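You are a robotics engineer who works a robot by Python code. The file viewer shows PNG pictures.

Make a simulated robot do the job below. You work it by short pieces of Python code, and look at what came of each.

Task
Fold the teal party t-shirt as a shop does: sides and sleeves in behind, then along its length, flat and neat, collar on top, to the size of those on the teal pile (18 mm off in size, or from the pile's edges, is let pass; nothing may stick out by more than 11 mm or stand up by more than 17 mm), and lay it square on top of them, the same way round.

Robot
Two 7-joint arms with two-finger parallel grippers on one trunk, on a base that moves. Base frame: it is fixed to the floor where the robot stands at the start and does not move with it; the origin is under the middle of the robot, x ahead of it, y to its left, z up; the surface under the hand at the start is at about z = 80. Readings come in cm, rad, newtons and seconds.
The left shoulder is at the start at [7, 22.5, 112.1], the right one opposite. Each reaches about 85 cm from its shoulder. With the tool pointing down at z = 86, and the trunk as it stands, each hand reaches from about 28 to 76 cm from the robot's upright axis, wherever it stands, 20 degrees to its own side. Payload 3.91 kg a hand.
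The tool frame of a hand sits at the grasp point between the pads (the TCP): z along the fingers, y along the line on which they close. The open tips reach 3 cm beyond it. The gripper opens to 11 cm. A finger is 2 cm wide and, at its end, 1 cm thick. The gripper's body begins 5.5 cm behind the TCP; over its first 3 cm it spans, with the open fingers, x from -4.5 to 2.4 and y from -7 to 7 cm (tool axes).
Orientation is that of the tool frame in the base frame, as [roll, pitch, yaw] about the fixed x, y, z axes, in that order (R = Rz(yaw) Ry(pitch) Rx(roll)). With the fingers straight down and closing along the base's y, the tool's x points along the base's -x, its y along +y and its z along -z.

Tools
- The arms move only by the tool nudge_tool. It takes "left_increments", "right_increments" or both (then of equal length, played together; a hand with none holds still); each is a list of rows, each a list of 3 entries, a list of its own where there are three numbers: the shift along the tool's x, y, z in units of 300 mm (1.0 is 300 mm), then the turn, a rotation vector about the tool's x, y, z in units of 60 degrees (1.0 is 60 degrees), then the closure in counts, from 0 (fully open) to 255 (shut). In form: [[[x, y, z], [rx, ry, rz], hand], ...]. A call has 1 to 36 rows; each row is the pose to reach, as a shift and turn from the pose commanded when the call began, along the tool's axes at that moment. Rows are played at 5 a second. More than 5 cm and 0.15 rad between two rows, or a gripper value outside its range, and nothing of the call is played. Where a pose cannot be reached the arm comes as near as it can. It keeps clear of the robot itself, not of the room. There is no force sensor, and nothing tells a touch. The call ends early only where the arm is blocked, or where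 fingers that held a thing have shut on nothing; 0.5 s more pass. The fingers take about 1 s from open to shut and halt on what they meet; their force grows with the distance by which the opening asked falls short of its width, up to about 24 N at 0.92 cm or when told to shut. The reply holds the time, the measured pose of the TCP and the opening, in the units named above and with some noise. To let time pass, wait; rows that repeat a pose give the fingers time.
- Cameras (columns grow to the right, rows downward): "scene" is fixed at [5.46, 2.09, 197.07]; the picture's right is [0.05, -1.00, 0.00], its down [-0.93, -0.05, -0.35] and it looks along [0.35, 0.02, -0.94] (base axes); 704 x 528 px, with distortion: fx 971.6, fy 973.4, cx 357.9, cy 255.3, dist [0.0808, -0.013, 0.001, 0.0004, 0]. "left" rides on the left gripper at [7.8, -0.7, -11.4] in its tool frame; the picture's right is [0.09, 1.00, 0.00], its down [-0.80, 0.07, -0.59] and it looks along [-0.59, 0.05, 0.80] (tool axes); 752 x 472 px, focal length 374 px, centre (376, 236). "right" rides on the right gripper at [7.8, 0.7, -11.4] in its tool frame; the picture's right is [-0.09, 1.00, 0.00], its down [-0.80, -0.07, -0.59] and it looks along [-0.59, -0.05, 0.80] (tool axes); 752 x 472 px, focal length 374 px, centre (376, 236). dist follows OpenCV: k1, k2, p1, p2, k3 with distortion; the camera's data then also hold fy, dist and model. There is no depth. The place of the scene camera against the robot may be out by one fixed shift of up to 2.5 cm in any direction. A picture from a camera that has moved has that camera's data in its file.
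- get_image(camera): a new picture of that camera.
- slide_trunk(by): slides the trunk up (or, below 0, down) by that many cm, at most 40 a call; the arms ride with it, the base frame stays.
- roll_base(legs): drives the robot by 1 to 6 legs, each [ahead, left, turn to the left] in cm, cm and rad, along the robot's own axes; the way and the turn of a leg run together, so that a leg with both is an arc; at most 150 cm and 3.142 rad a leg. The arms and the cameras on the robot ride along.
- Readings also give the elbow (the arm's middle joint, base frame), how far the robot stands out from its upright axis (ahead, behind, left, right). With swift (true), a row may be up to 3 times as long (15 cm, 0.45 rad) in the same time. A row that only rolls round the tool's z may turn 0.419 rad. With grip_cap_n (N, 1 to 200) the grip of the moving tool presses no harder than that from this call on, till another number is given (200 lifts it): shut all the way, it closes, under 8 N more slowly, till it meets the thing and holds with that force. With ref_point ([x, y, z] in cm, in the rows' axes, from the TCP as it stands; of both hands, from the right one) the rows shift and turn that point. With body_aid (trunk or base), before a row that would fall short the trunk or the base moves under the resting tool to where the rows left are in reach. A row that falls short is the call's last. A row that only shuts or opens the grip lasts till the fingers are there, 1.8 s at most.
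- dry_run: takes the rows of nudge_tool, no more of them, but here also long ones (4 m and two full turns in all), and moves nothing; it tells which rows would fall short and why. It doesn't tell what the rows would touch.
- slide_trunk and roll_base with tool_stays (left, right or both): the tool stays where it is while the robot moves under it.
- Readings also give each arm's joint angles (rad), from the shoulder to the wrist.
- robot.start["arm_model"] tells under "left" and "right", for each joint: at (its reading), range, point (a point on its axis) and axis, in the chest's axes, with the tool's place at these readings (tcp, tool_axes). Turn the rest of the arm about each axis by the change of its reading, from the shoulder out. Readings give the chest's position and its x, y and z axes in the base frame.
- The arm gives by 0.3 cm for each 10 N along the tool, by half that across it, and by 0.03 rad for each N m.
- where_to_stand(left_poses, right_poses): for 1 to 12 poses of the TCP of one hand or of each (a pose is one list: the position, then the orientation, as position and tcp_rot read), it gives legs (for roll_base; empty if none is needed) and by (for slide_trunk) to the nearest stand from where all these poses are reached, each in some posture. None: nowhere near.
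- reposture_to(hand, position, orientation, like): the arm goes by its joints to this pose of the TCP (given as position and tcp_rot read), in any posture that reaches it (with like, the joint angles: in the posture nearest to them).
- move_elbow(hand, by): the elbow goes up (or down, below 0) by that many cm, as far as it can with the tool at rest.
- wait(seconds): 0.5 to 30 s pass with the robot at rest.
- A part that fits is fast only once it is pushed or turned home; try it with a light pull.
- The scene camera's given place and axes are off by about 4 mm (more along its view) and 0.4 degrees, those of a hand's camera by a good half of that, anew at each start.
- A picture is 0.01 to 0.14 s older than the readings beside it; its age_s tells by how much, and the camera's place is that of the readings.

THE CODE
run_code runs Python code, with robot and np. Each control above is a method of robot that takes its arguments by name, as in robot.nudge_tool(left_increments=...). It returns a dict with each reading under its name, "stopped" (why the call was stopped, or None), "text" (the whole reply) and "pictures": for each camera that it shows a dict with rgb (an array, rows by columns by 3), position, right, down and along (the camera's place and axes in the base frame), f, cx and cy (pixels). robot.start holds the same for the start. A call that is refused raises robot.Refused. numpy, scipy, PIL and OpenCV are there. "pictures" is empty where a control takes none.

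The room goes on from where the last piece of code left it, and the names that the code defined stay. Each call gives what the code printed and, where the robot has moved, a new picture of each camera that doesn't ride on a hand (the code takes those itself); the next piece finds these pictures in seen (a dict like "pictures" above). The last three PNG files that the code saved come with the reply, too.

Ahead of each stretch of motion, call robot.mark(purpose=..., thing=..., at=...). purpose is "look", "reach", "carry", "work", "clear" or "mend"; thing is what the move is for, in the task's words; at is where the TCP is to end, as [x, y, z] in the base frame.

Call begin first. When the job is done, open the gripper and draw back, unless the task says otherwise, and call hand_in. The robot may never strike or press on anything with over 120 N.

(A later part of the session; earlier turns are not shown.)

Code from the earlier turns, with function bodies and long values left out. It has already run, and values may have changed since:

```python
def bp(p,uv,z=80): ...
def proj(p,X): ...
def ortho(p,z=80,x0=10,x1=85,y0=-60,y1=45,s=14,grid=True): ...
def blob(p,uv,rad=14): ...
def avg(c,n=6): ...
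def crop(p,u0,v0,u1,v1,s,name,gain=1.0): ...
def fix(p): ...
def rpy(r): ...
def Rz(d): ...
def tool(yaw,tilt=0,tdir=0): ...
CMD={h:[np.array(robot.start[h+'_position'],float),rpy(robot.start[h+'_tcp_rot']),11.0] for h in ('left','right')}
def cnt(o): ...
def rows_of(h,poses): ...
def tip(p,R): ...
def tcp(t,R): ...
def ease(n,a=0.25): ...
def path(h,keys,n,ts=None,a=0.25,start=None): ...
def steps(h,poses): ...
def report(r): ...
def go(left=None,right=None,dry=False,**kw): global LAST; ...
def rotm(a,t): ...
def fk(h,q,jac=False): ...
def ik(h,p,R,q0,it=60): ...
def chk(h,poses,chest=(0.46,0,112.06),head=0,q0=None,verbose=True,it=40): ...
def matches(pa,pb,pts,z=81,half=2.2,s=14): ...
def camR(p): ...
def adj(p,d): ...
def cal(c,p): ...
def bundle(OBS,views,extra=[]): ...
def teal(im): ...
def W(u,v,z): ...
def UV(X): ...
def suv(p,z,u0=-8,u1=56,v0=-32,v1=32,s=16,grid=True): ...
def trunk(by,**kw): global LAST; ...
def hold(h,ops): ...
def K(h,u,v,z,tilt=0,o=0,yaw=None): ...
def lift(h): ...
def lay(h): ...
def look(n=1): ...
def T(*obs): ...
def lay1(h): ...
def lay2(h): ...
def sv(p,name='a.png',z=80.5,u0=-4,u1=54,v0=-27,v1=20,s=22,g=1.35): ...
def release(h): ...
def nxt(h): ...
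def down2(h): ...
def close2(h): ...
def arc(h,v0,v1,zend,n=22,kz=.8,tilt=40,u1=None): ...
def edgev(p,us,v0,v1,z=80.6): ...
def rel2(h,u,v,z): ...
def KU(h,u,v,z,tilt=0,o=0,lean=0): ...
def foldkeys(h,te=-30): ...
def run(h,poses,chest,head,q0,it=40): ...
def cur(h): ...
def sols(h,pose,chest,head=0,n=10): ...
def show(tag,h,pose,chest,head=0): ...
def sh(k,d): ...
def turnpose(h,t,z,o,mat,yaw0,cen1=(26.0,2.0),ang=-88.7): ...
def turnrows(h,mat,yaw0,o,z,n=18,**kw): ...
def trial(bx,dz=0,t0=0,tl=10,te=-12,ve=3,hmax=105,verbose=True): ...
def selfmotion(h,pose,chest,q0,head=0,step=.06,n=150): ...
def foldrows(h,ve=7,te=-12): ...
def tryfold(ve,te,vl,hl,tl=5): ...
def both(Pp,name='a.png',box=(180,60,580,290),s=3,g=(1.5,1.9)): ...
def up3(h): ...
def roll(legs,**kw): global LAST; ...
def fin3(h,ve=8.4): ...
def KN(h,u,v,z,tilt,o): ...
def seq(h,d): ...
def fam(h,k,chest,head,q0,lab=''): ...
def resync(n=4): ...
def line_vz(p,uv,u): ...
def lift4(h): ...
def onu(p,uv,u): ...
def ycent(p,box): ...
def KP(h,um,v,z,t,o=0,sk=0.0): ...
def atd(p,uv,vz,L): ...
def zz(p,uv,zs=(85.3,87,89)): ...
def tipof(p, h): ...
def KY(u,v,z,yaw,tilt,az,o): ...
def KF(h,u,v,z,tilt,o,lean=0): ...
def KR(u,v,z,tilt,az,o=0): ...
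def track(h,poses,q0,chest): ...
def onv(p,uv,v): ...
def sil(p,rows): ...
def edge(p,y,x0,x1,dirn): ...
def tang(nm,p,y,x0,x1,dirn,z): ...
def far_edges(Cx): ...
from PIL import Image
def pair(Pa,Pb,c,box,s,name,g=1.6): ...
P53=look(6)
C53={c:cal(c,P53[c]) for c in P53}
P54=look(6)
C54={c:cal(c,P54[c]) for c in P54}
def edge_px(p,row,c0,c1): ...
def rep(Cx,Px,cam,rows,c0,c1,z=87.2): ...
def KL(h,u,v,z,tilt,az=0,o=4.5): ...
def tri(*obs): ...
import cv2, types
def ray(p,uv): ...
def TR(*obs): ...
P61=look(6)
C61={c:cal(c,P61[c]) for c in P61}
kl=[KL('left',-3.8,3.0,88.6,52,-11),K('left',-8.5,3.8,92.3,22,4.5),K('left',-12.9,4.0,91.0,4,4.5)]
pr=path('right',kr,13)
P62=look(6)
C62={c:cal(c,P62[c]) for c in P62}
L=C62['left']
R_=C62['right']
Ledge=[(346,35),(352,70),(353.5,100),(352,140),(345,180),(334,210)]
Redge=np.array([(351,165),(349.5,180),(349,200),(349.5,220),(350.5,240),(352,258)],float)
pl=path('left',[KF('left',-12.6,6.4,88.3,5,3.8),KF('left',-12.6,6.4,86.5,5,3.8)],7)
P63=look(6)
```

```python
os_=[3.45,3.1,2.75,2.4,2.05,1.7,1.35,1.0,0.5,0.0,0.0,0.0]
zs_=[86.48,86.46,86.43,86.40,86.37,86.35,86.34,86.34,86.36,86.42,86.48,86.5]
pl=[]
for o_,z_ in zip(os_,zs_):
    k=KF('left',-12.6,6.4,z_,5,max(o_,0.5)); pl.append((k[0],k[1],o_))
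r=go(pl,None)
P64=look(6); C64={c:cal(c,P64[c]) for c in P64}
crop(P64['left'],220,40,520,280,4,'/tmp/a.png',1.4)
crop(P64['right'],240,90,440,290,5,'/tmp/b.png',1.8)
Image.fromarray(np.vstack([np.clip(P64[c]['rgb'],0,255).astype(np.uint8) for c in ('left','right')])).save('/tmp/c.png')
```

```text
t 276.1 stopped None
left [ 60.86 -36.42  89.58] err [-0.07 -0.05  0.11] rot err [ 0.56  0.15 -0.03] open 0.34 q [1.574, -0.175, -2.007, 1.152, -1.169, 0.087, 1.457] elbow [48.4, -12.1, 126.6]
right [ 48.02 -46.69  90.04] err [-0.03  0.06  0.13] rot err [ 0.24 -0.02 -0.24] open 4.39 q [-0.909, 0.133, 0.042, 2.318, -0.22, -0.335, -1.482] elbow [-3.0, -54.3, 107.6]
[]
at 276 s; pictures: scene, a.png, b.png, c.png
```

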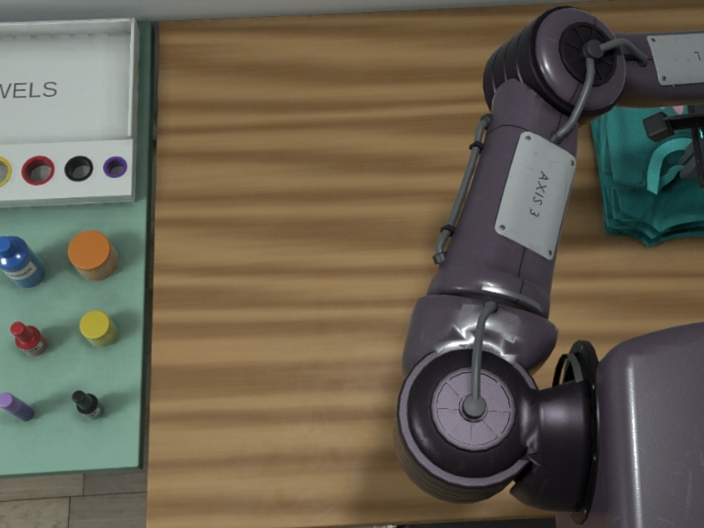

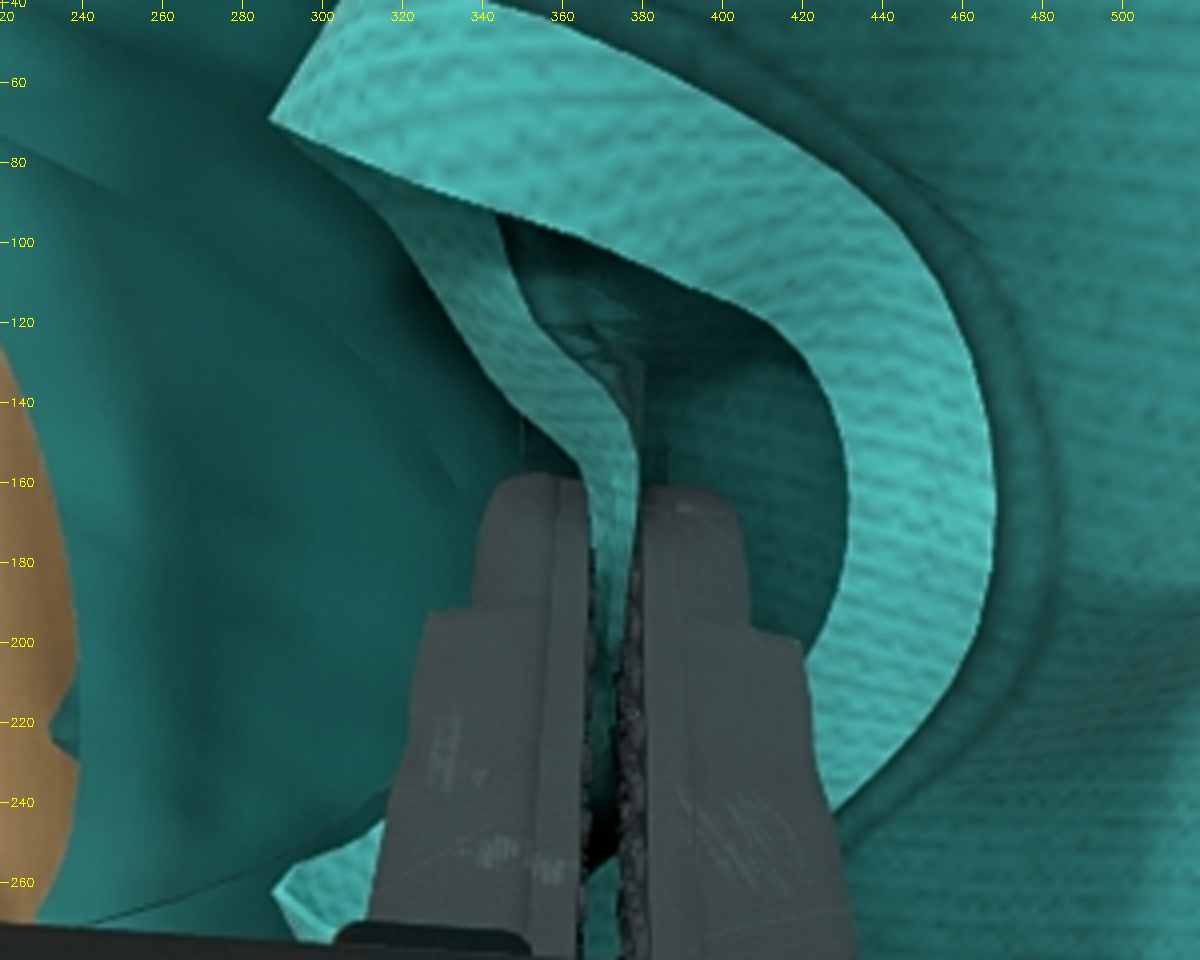

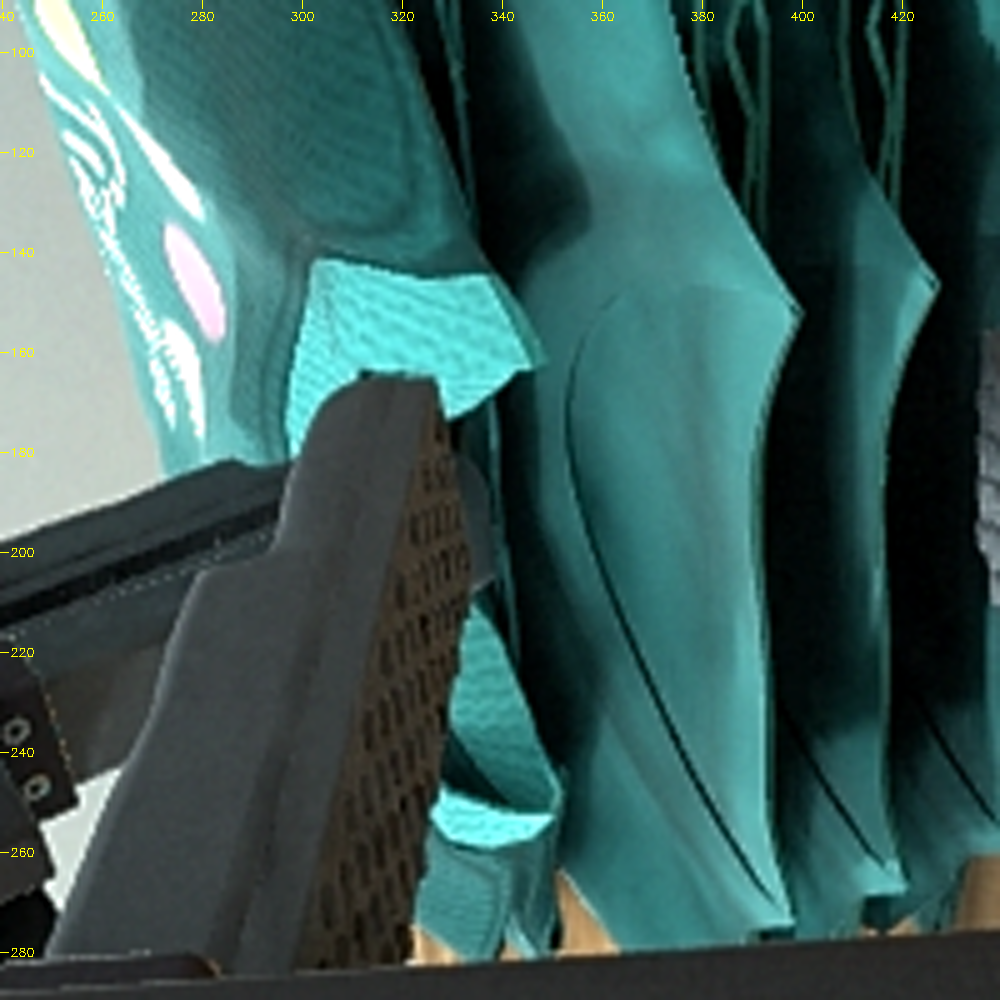

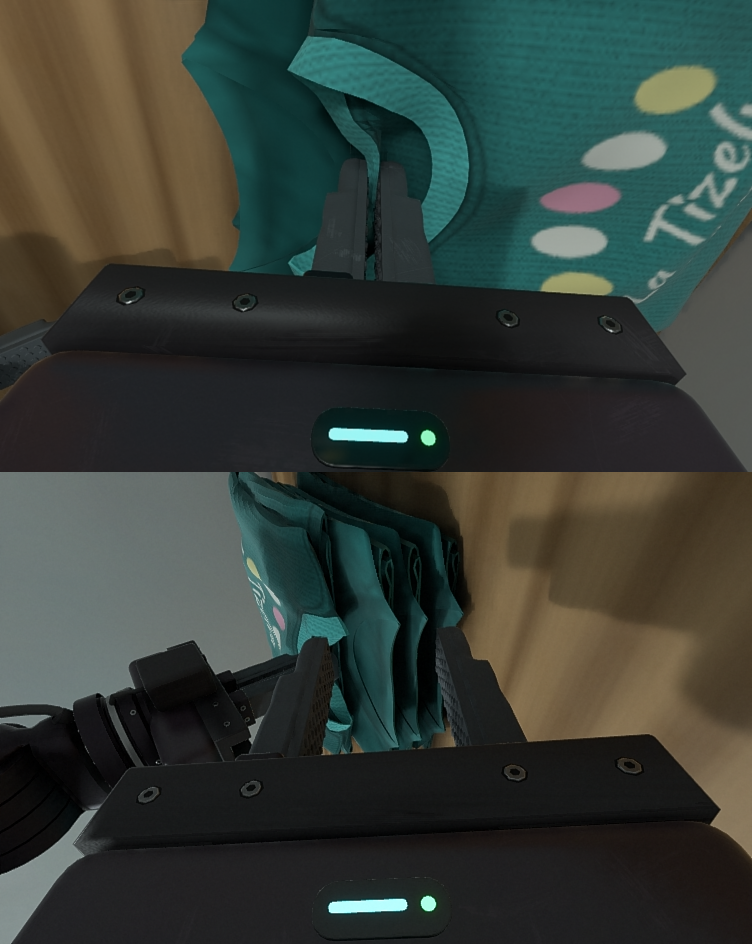

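```python
crop(P64['left'],280,90,400,210,9,'/tmp/a.png',3.2)
crop(P64['right'],310,130,370,270,7,'/tmp/b.png',3.8)
R_=C64['right'];L=C64['left']
for uv in [(338.5,175),(339.5,190),(341,205),(343,222)]:
    print(uv,zz(R_,uv,(86.1,86.25,86.4)))
print(zz(L,(350,150),(86.2,86.4)))
k=CMD['left']
for sx in (-1,1):
    for sy in (-1,1):
        X=k[0]+np.array([-0.07,-0.05,0.11])+k[1].apply([sx,sy*(0.17+1),3]); print(UV(X).round(2),X[2].round(2),np.round(proj(R_,X),1),np.round(proj(L,X),1))
```

```text
(338.5, 175) [array([-13.9,   5.6,  86.1]), array([-14.2,   5.2,  86.2]), array([-14.4,   4.8,  86.4])]
(339.5, 190) [array([-12.4,   5.7,  86.1]), array([-12.7,   5.3,  86.2]), array([-13. ,   5. ,  86.4])]
(341, 205) [array([-10.8,   5.7,  86.1]), array([-11.1,   5.3,  86.2]), array([-11.5,   5. ,  86.4])]
(343, 222) [array([-8.9,  5.7, 86.1]), array([-9.3,  5.3, 86.2]), array([-9.6,  4.9, 86.4])]
[array([-11.4,   5.1,  86.2]), array([-11.3,   5. ,  86.4])]
[[-13.64   4.91]] 86.49 [[338.  183.7]] [[344.6 200.7]]
[[-13.64   7.24]] 86.69 [[322.9 169.6]] [[396.7 204.5]]
[[-11.64   4.91]] 86.49 [[340.2 204. ]] [[346.4 159.1]]
[[-11.64   7.24]] 86.69 [[325.7 189.7]] [[402.5 163.5]]
at 276 s; pictures: a.png, b.png
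```

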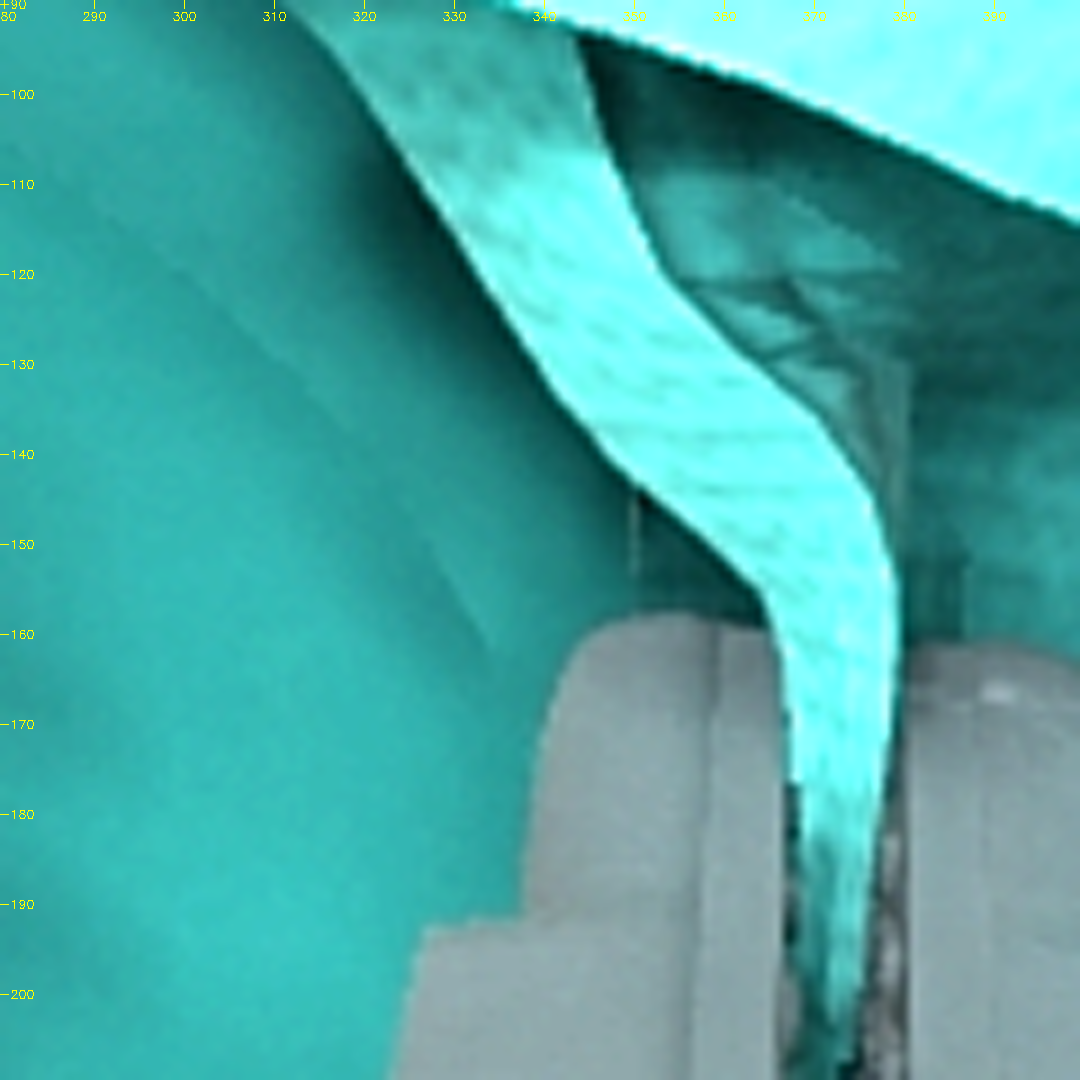

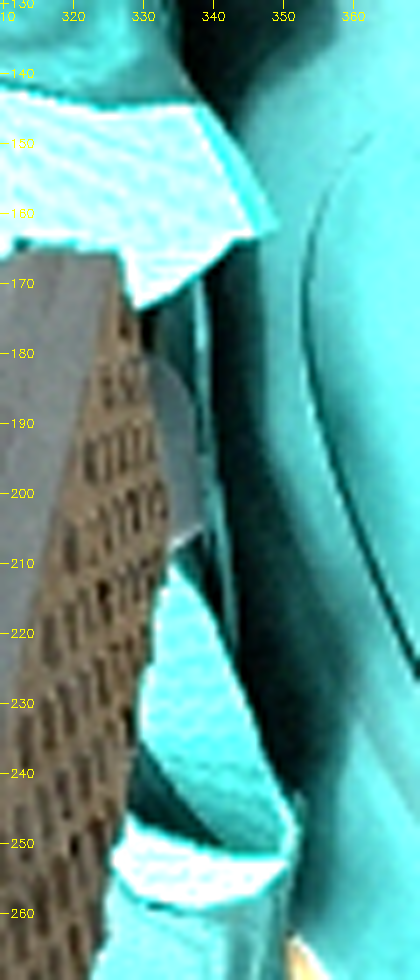

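```python
def KG(u,v,z,tilt,o=0.0):
    k=KL('left',u,v,z,tilt,0,0.34); return (k[0],k[1],o)
pl=path('left',[KG(-12.7,5.0,87.2,12),KG(-13.0,6.2,87.3,27),KG(-13.1,6.35,86.38,28)],9)
r=go(pl,None,dry=True)
r=go(pl,None)
P65=look(6); C65={c:cal(c,P65[c]) for c in P65}
crop(P65['left'],220,40,520,280,4,'/tmp/a.png',1.6)
crop(P65['right'],240,90,440,290,5,'/tmp/b.png',2.2)
Image.fromarray(np.vstack([np.clip(P65[c]['rgb'],0,255).astype(np.uint8) for c in ('left','right')])).save('/tmp/c.png')
```

```text
left max step [0.73 0.06]
every row is in reach
t 278.3 stopped None
left [ 61.01 -36.81  89.61] err [-0.05  0.04  0.03] rot err [ 0.27  0.21 -0.03] open 0.31 q [1.607, -0.215, -2.096, 1.375, -1.127, -0.349, 1.723] elbow [48.2, -13.3, 127.7]
right [ 48.04 -46.7   90.04] err [-0.01  0.05  0.13] rot err [ 0.24 -0.02 -0.24] open 4.39 q [-0.909, 0.131, 0.04, 2.311, -0.218, -0.33, -1.485] elbow [-2.91, -54.3, 107.8]
[]
at 278 s; pictures: scene, a.png, b.png, c.png
```

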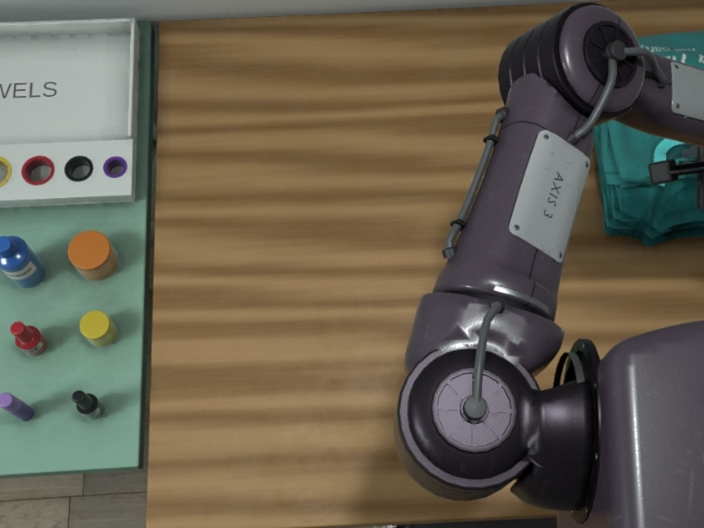

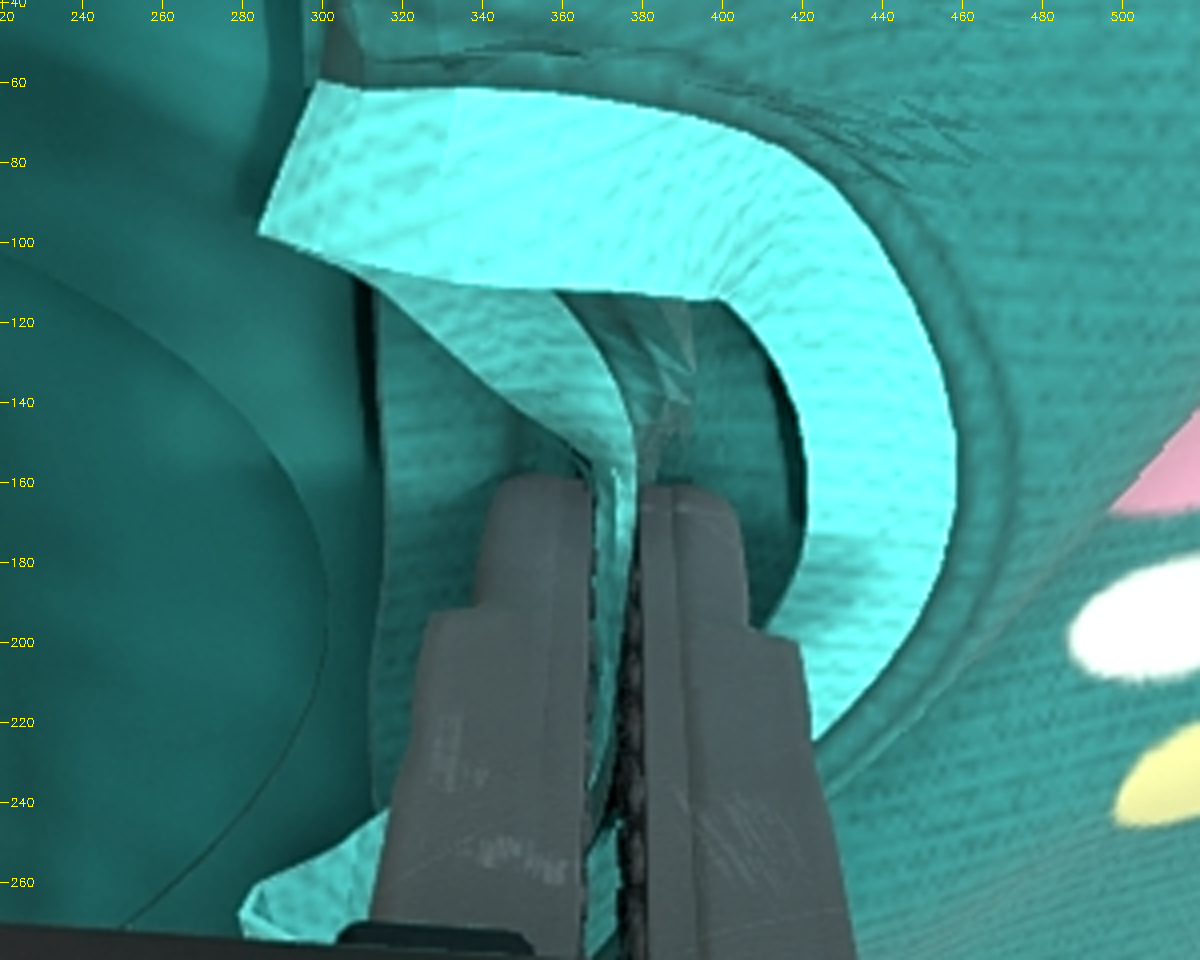

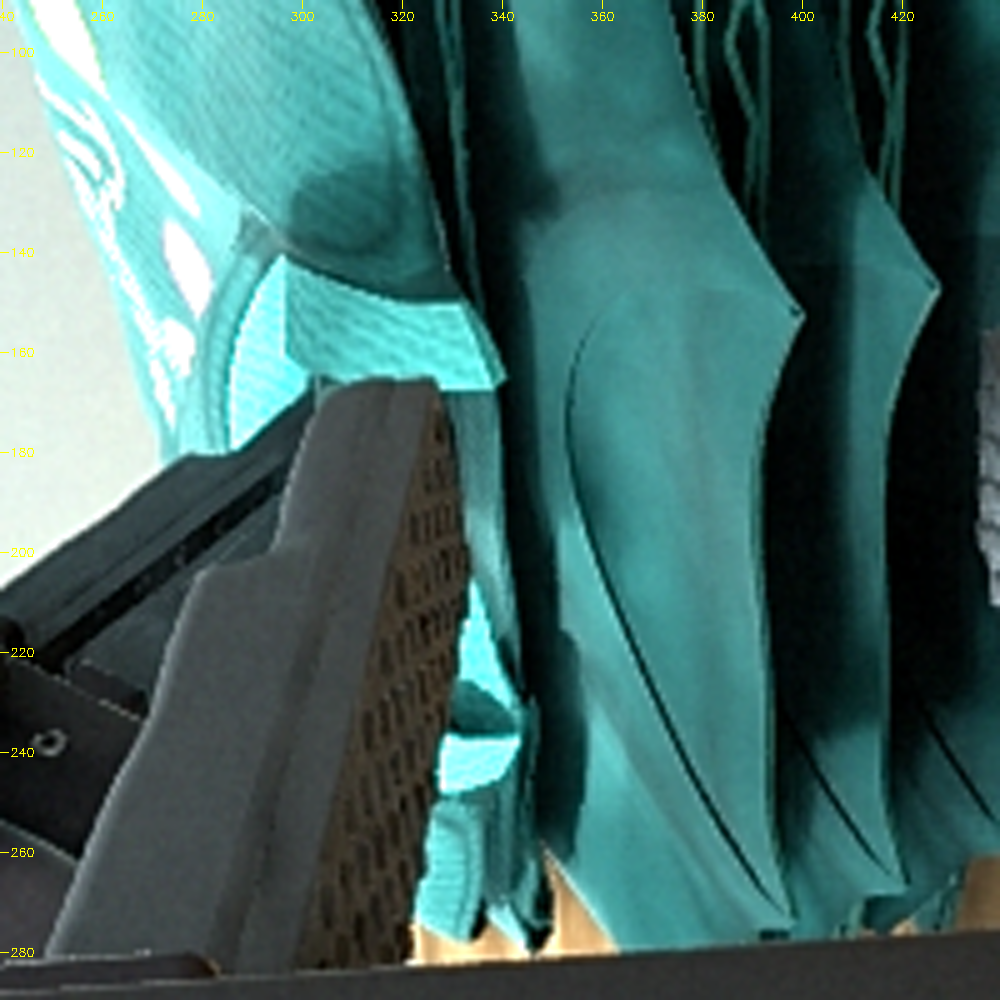

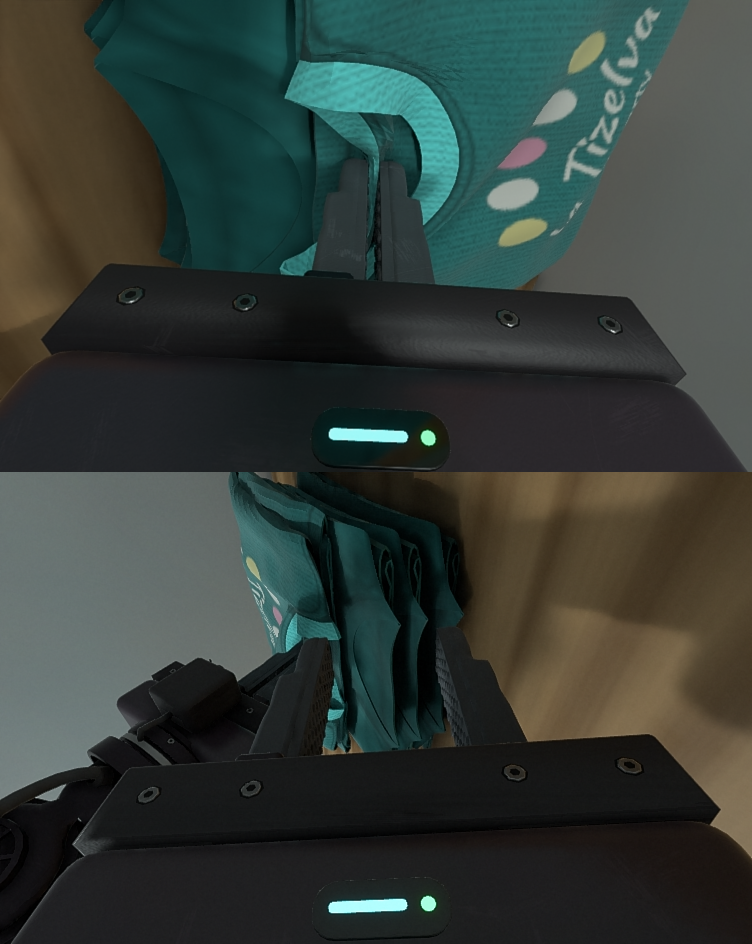

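```python
k0=KG(-13.1,6.35,86.12,28); k1=KG(-13.4,4.35,86.12,28)
pl=path('left',[k0],2)+path('left',[k1],8,start=k0)
r=go(pl,None)
P66=look(6); C66={c:cal(c,P66[c]) for c in P66}
crop(P66['left'],220,0,520,280,4,'/tmp/a.png',1.6)
crop(P66['right'],220,0,440,290,4,'/tmp/b.png',2.2)
Image.fromarray(np.vstack([np.clip(P66[c]['rgb'],0,255).astype(np.uint8) for c in ('left','right')])).save('/tmp/c.png')
```

```text
t 280.6 stopped None
left [ 59.26 -37.28  89.54] err [0.16 0.07 0.22] rot err [ 0.26 -0.26  0.19] open 0.29 q [1.597, -0.232, -2.084, 1.41, -1.162, -0.38, 1.777] elbow [48.0, -13.7, 127.4]
right [ 48.02 -46.68  90.04] err [-0.03  0.07  0.13] rot err [ 0.24 -0.02 -0.24] open 4.39 q [-0.909, 0.131, 0.04, 2.311, -0.218, -0.33, -1.485] elbow [-2.91, -54.3, 107.8]
[]
at 281 s; pictures: scene, a.png, b.png, c.png
```

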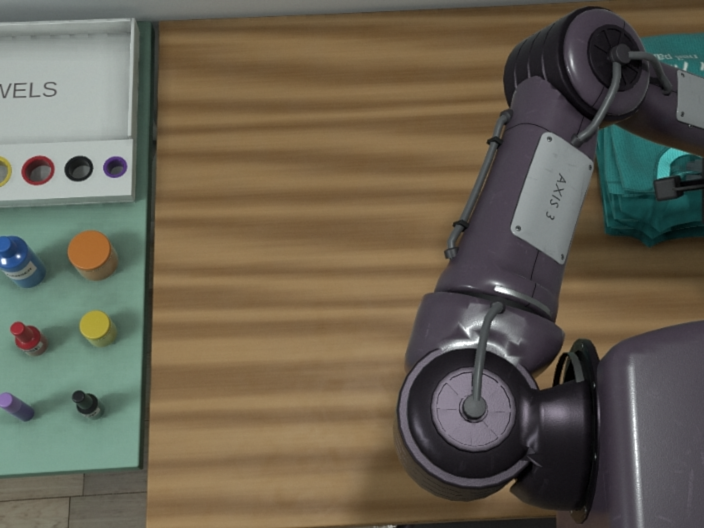

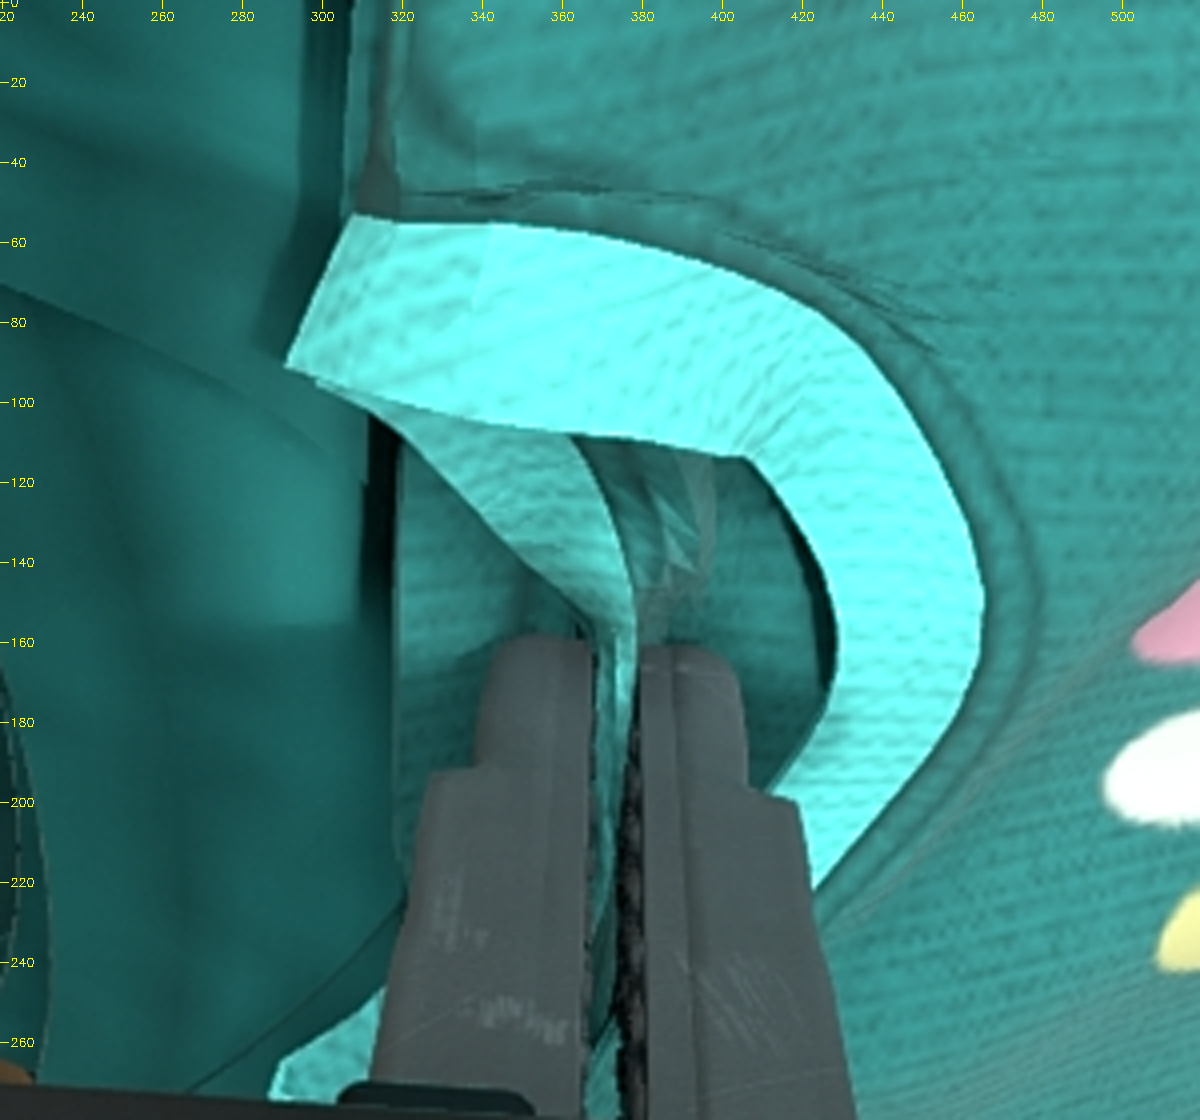

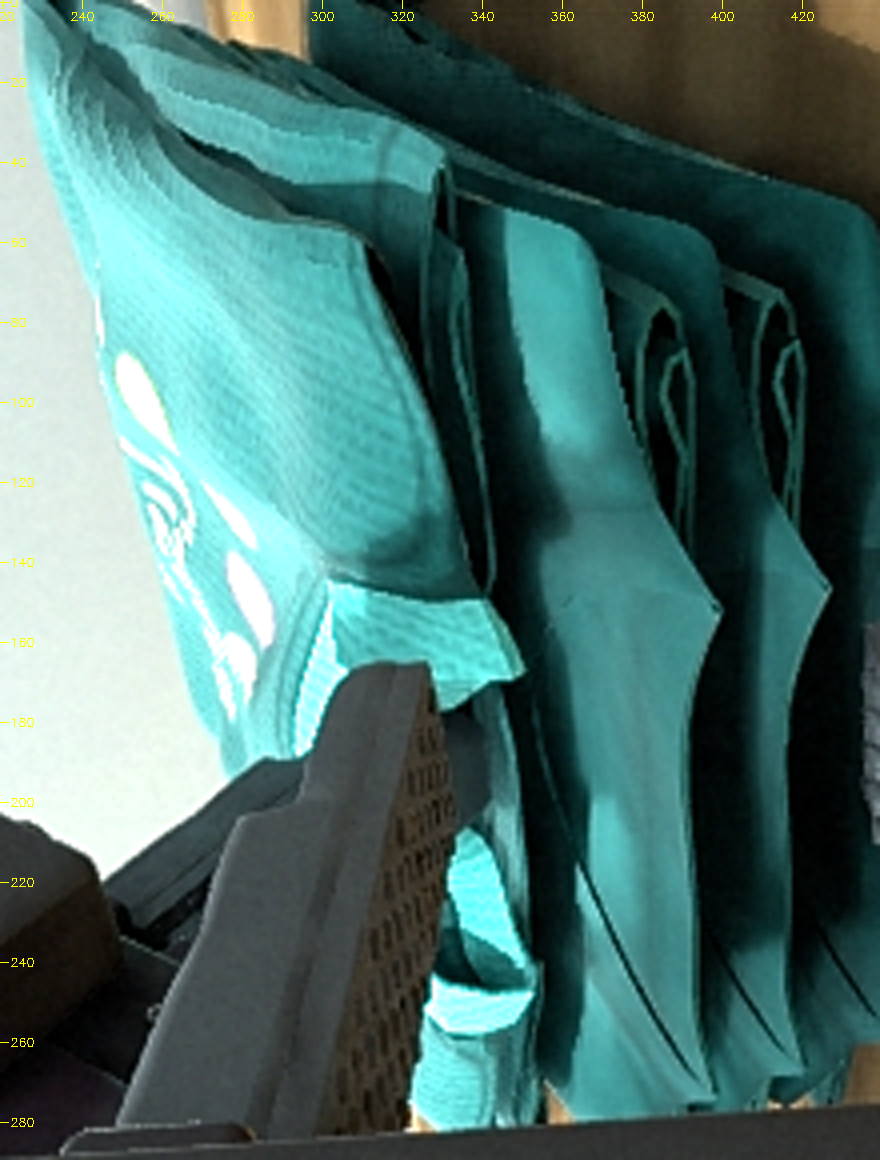

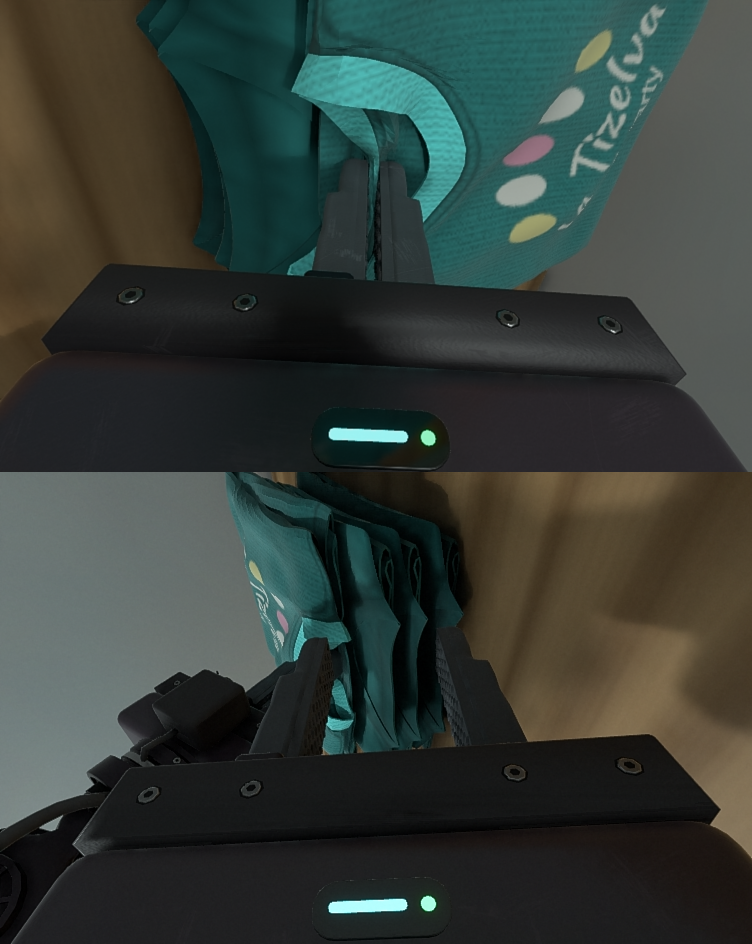

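```python
def blob(p,seed,rad=30):
    im=p['rgb'].astype(float); x,y=seed
    sub=im[max(0,y-rad):y+rad,max(0,x-rad):x+rad]
    m=((sub[...,0]/(sub[...,1]+1))>0.75).astype(np.uint8)
    n,lab,st,cen=cv2.connectedComponentsWithStats(m)
    l=lab[y-max(0,y-rad),x-max(0,x-rad)]
    return cen[l]+[max(0,x-rad),max(0,y-rad)]
for nm,Px,Cx,sl,sr in (('65',P65,C65,(523,153),(277,147)),('66',P66,C66,(529,150),(282,148))):
    a=blob(Px['left'],sl,40); print(nm,'pink',a.round(1),zz(Cx['left'],a,(87.6,)))
for nm,Cx,uv in (('65',C65,(315.5,160)),('66',C66,(318.5,160))):
    print(nm,'hem centre',zz(Cx['left'],uv,(86.4,)))
print('R flap corner',zz(C62['right'],(324,41),(86.4,)),zz(C66['right'],(330,40),(86.4,)))
print('R inner corner',zz(C62['right'],(327,62),(86.4,)),zz(C66['right'],(335,62),(86.4,)))
crop(P62['scene'],575,20,704,250,4,'/tmp/t1.png',1.5); crop(P66['scene'],575,20,704,250,4,'/tmp/t2.png',1.5)
Image.fromarray(np.hstack([np.array(Image.open(f).convert('RGB')) for f in ('/tmp/t1.png','/tmp/t2.png')])).save('/tmp/a.png')
crop(P65['right'],220,0,400,140,4,'/tmp/t1.png',2.2); crop(P66['right'],220,0,400,140,4,'/tmp/t2.png',2.2)
Image.fromarray(np.hstack([np.array(Image.open(f).convert('RGB')) for f in ('/tmp/t1.png','/tmp/t2.png')])).save('/tmp/b.png')
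crop(P66['scene'],590,160,670,225,12,'/tmp/c.png',1.8)
```

```text
65 pink [523.7 153.1] [array([-12.5,  15.5,  87.6])]
66 pink [529.3 150.5] [array([-12.7,  14.1,  87.6])]
65 hem centre [array([-11.9,   4.9,  86.4])]
66 hem centre [array([-12.2,   3.3,  86.4])]
R flap corner [array([-23.7,   4.9,  86.4])] [array([-24. ,   4. ,  86.4])]
R inner corner [array([-22.6,   4.8,  86.4])] [array([-22.9,   3.6,  86.4])]
at 281 s; pictures: t2.png, b.png, c.png
```

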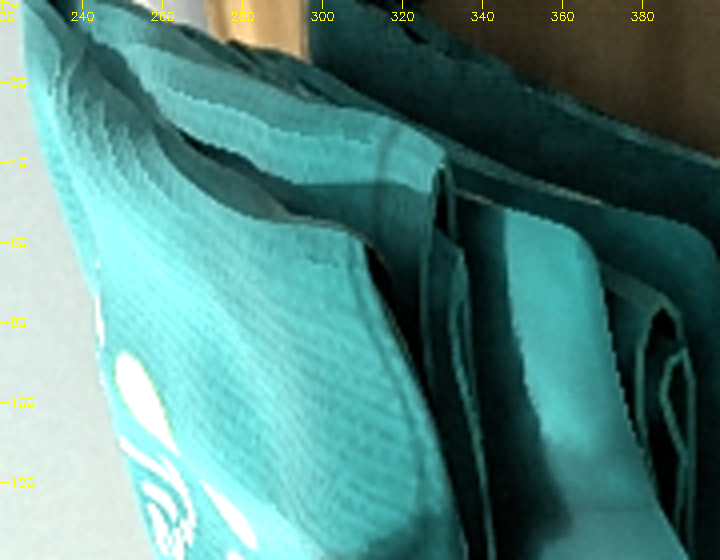

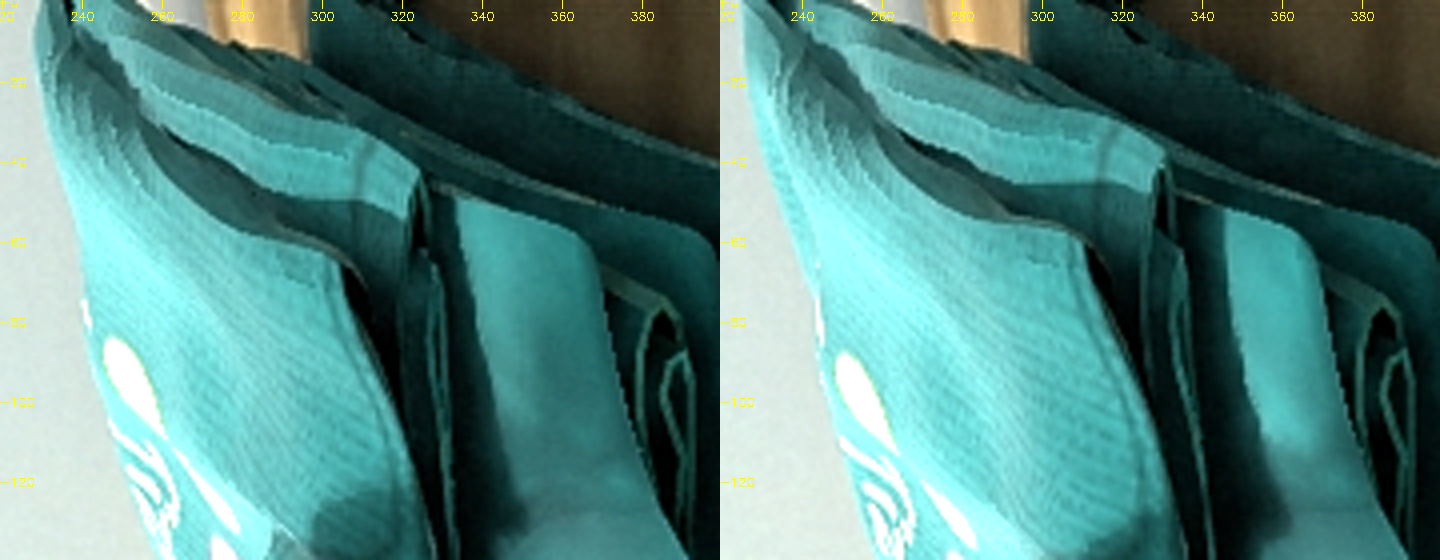

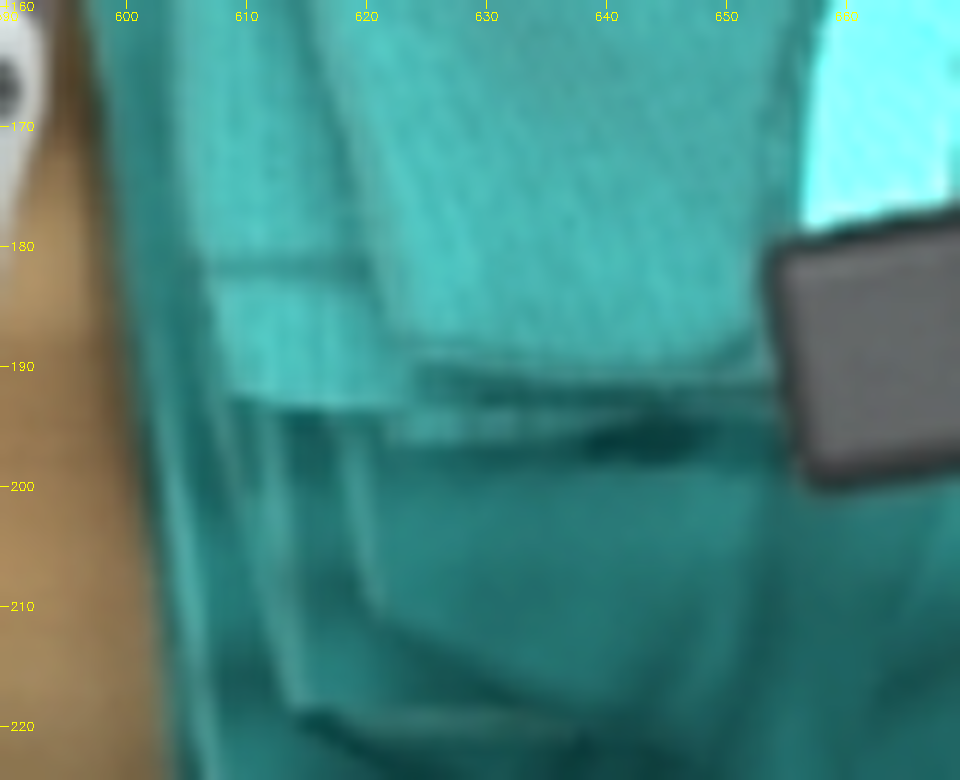

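```python
k1=KG(-13.3,1.65,86.16,28)
r=go(path('left',[k1],10),None)
P67=look(6); C67={c:cal(c,P67[c]) for c in P67}
crop(P67['scene'],575,20,704,250,5,'/tmp/a.png',1.5)
crop(P67['right'],220,0,440,290,4,'/tmp/b.png',2.2)
Image.fromarray(np.vstack([np.clip(P67[c]['rgb'],0,255).astype(np.uint8) for c in ('left','right')])).save('/tmp/c.png')
```

```text
t 282.8 stopped None
left [ 56.56 -37.44  89.54] err [0.16 0.08 0.18] rot err [ 0.18 -0.09  0.08] open 0.31 q [1.59, -0.239, -2.065, 1.48, -1.21, -0.414, 1.854] elbow [47.9, -14.0, 127.2]
right [ 48.03 -46.69  90.04] err [-0.02  0.06  0.13] rot err [ 0.24 -0.02 -0.24] open 4.39 q [-0.909, 0.131, 0.04, 2.311, -0.218, -0.33, -1.485] elbow [-2.91, -54.3, 107.8]
[]
at 283 s; pictures: scene, a.png, b.png, c.png
```

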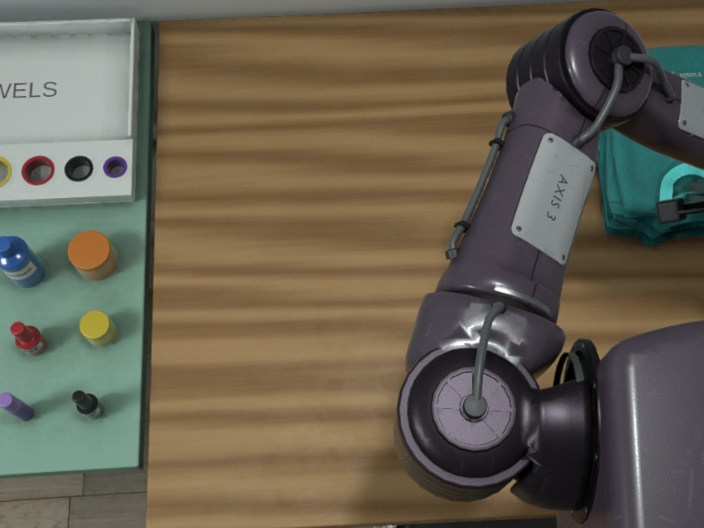

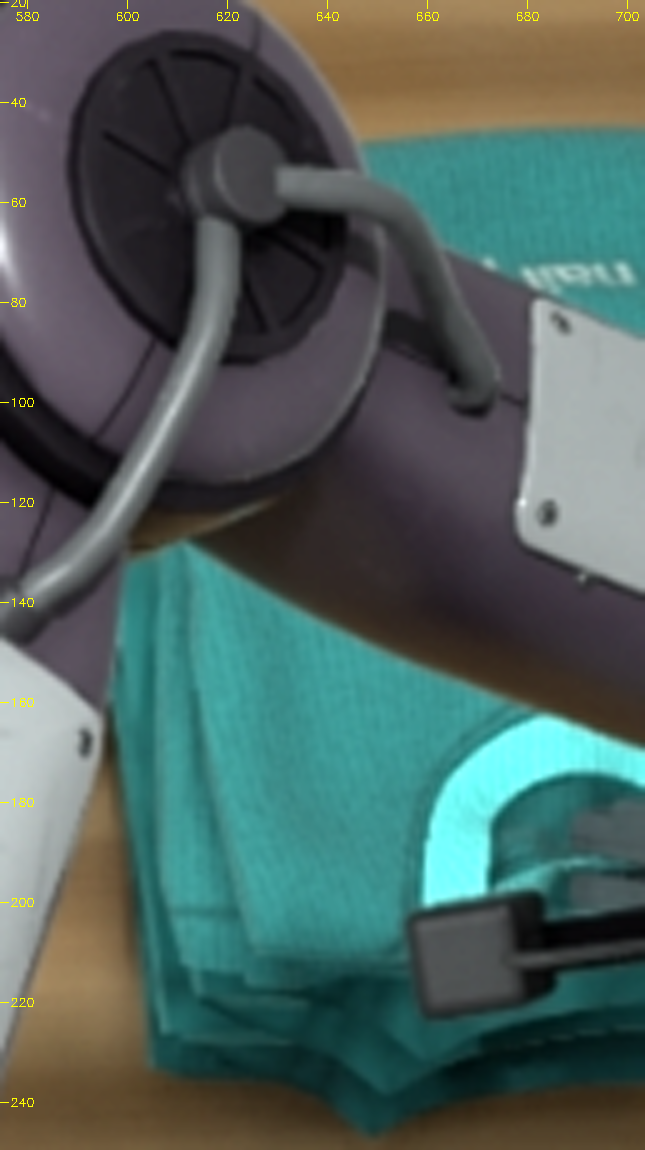

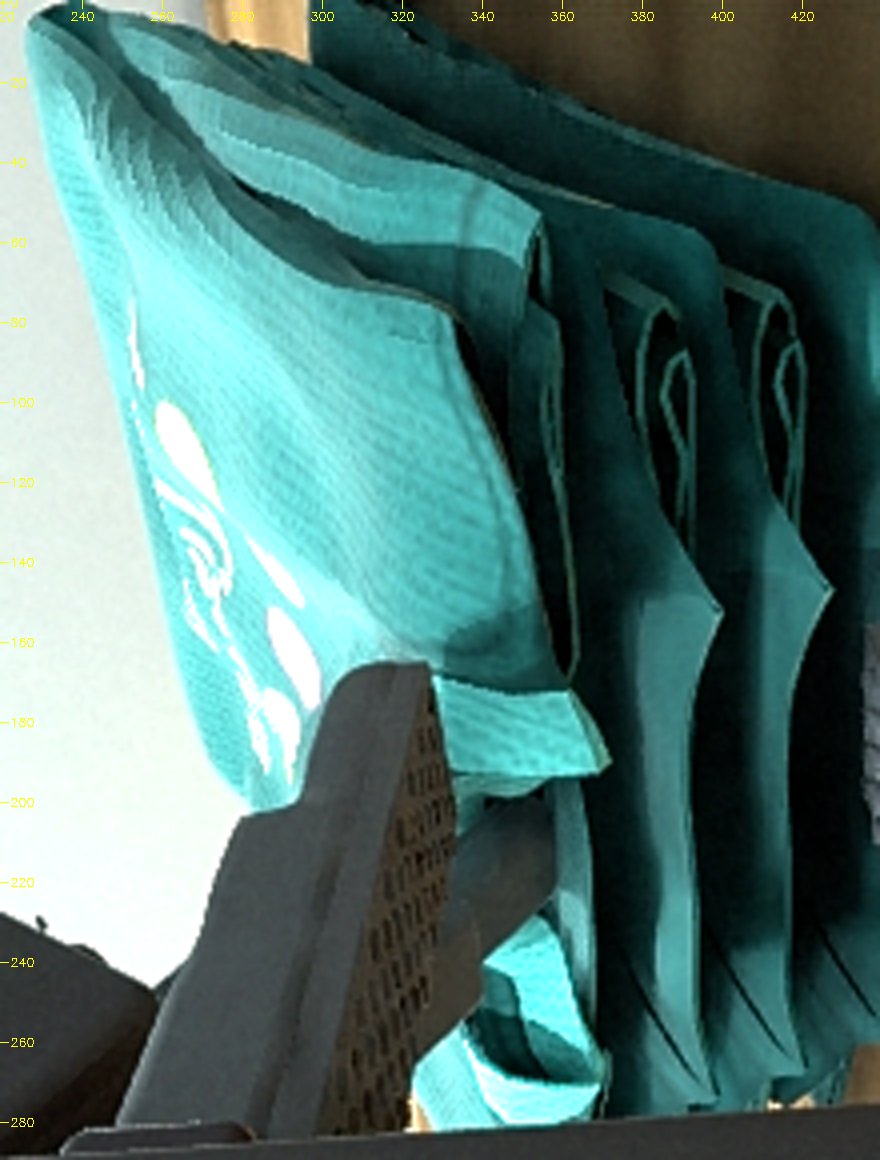

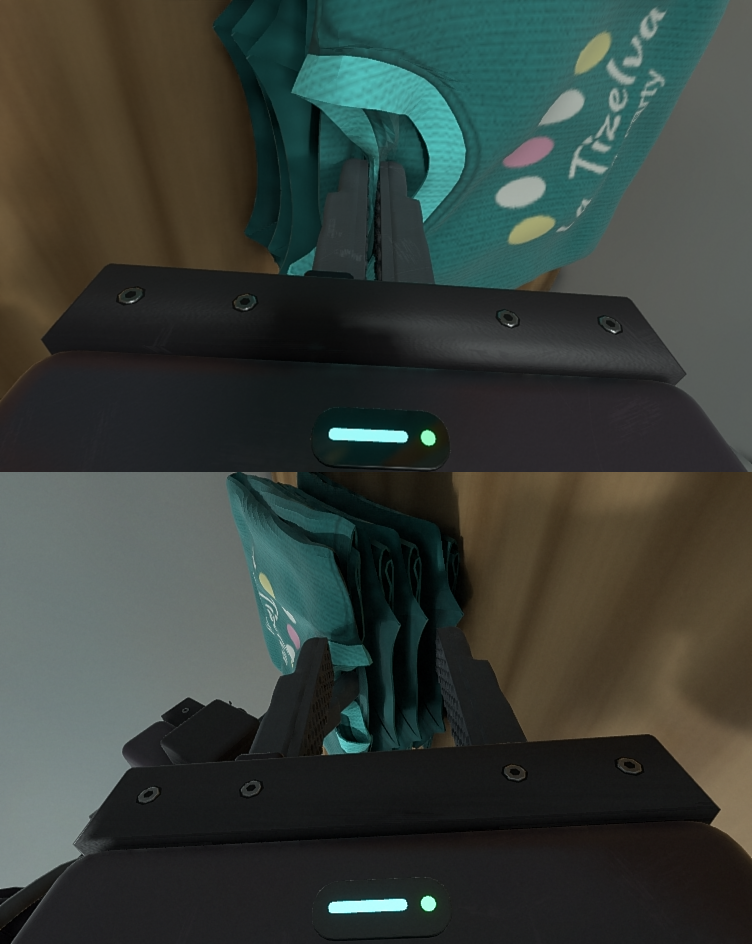

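```python
S=C67['scene']
print('left hem corner (scene, +0.75 v)',zz(S,(611,213),(86.6,)),'pile',zz(S,(614,218.5),(84.2,)))
print('left shoulder',zz(S,(625,210),(87.5,)))
print('R flap corner',zz(C67['right'],(354,53),(86.2,86.4,86.6)),'inner',zz(C67['right'],(359,80),(86.4,)),'shoulder',zz(C67['right'],(333,78),(87.3,87.8)))
print('hem centre',zz(C67['left'],(318.5,160),(86.4,)))
def scene_far(Px,Cx,cols):
    im=Px['scene']['rgb'].astype(float)
    out=[]
    for c in cols:
        col=im[:,c-1:c+2].mean(1); t=((col[:,1]+col[:,2])/2-col[:,0])/(col.mean(1)+5)
        for rr in range(15,110):
            if t[rr]>0.1 and t[rr+1]>0.2:
                f=(0.1-t[rr-1])/(t[rr]-t[rr-1]); y=rr-1+f
                out.append((c,round(y,1),zz(Cx['scene'],(c,y),(87.6,))[0][:2].tolist())); break
    return out
for nm,Px,Cx in (('53',P53,C53),('54',P54,C54),('61',P61,C61),('66',P66,C66),('67',P67,C67)):
    print(nm,scene_far(Px,Cx,(665,680,700)))
a=blob(P67['left'],(528,151),40); print('pink',zz(C67['left'],a,(87.6,)))
a=blob(P53['left'],(385,253),40); print('pink 53',zz(C53['left'],a,(87.6,)))
```

```text
left hem corner (scene, +0.75 v) [array([-2.5,  0.1, 86.6])] pile [array([-3.5,  0.4, 84.2])]
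left shoulder [array([-4. ,  0.1, 87.5])]
R flap corner [array([-23.9,   1.6,  86.2]), array([-24.1,   1.2,  86.4]), array([-24.2,   0.8,  86.6])] inner [array([-22.9,   0.8,  86.4])] shoulder [array([-22.7,   2. ,  87.3]), array([-23.2,   0.9,  87.8])]
hem centre [array([-12.1,   0.5,  86.4])]
53 [(680, np.float64(36.7), [-14.5, 23.9]), (700, np.float64(34.5), [-17.1, 24.0])]
54 [(665, np.float64(37.8), [-12.6, 23.8]), (680, np.float64(36.8), [-14.5, 23.9]), (700, np.float64(34.7), [-17.1, 24.0])]
61 [(665, np.float64(33.4), [-12.7, 24.5]), (680, np.float64(32.0), [-14.6, 24.6]), (700, np.float64(30.7), [-17.2, 24.6])]
66 [(665, np.float64(34.2), [-12.6, 24.4]), (680, np.float64(33.4), [-14.6, 24.4]), (700, np.float64(32.5), [-17.1, 24.3])]
67 [(665, np.float64(46.4), [-12.4, 22.6]), (680, np.float64(45.4), [-14.3, 22.6]), (700, np.float64(45.3), [-16.8, 22.4])]
pink [array([-12.6,  11.4,  87.6])]
pink 53 [array([-12.8,  11.7,  87.6])]
at 283 s; pictures: none, as the robot has not moved
```

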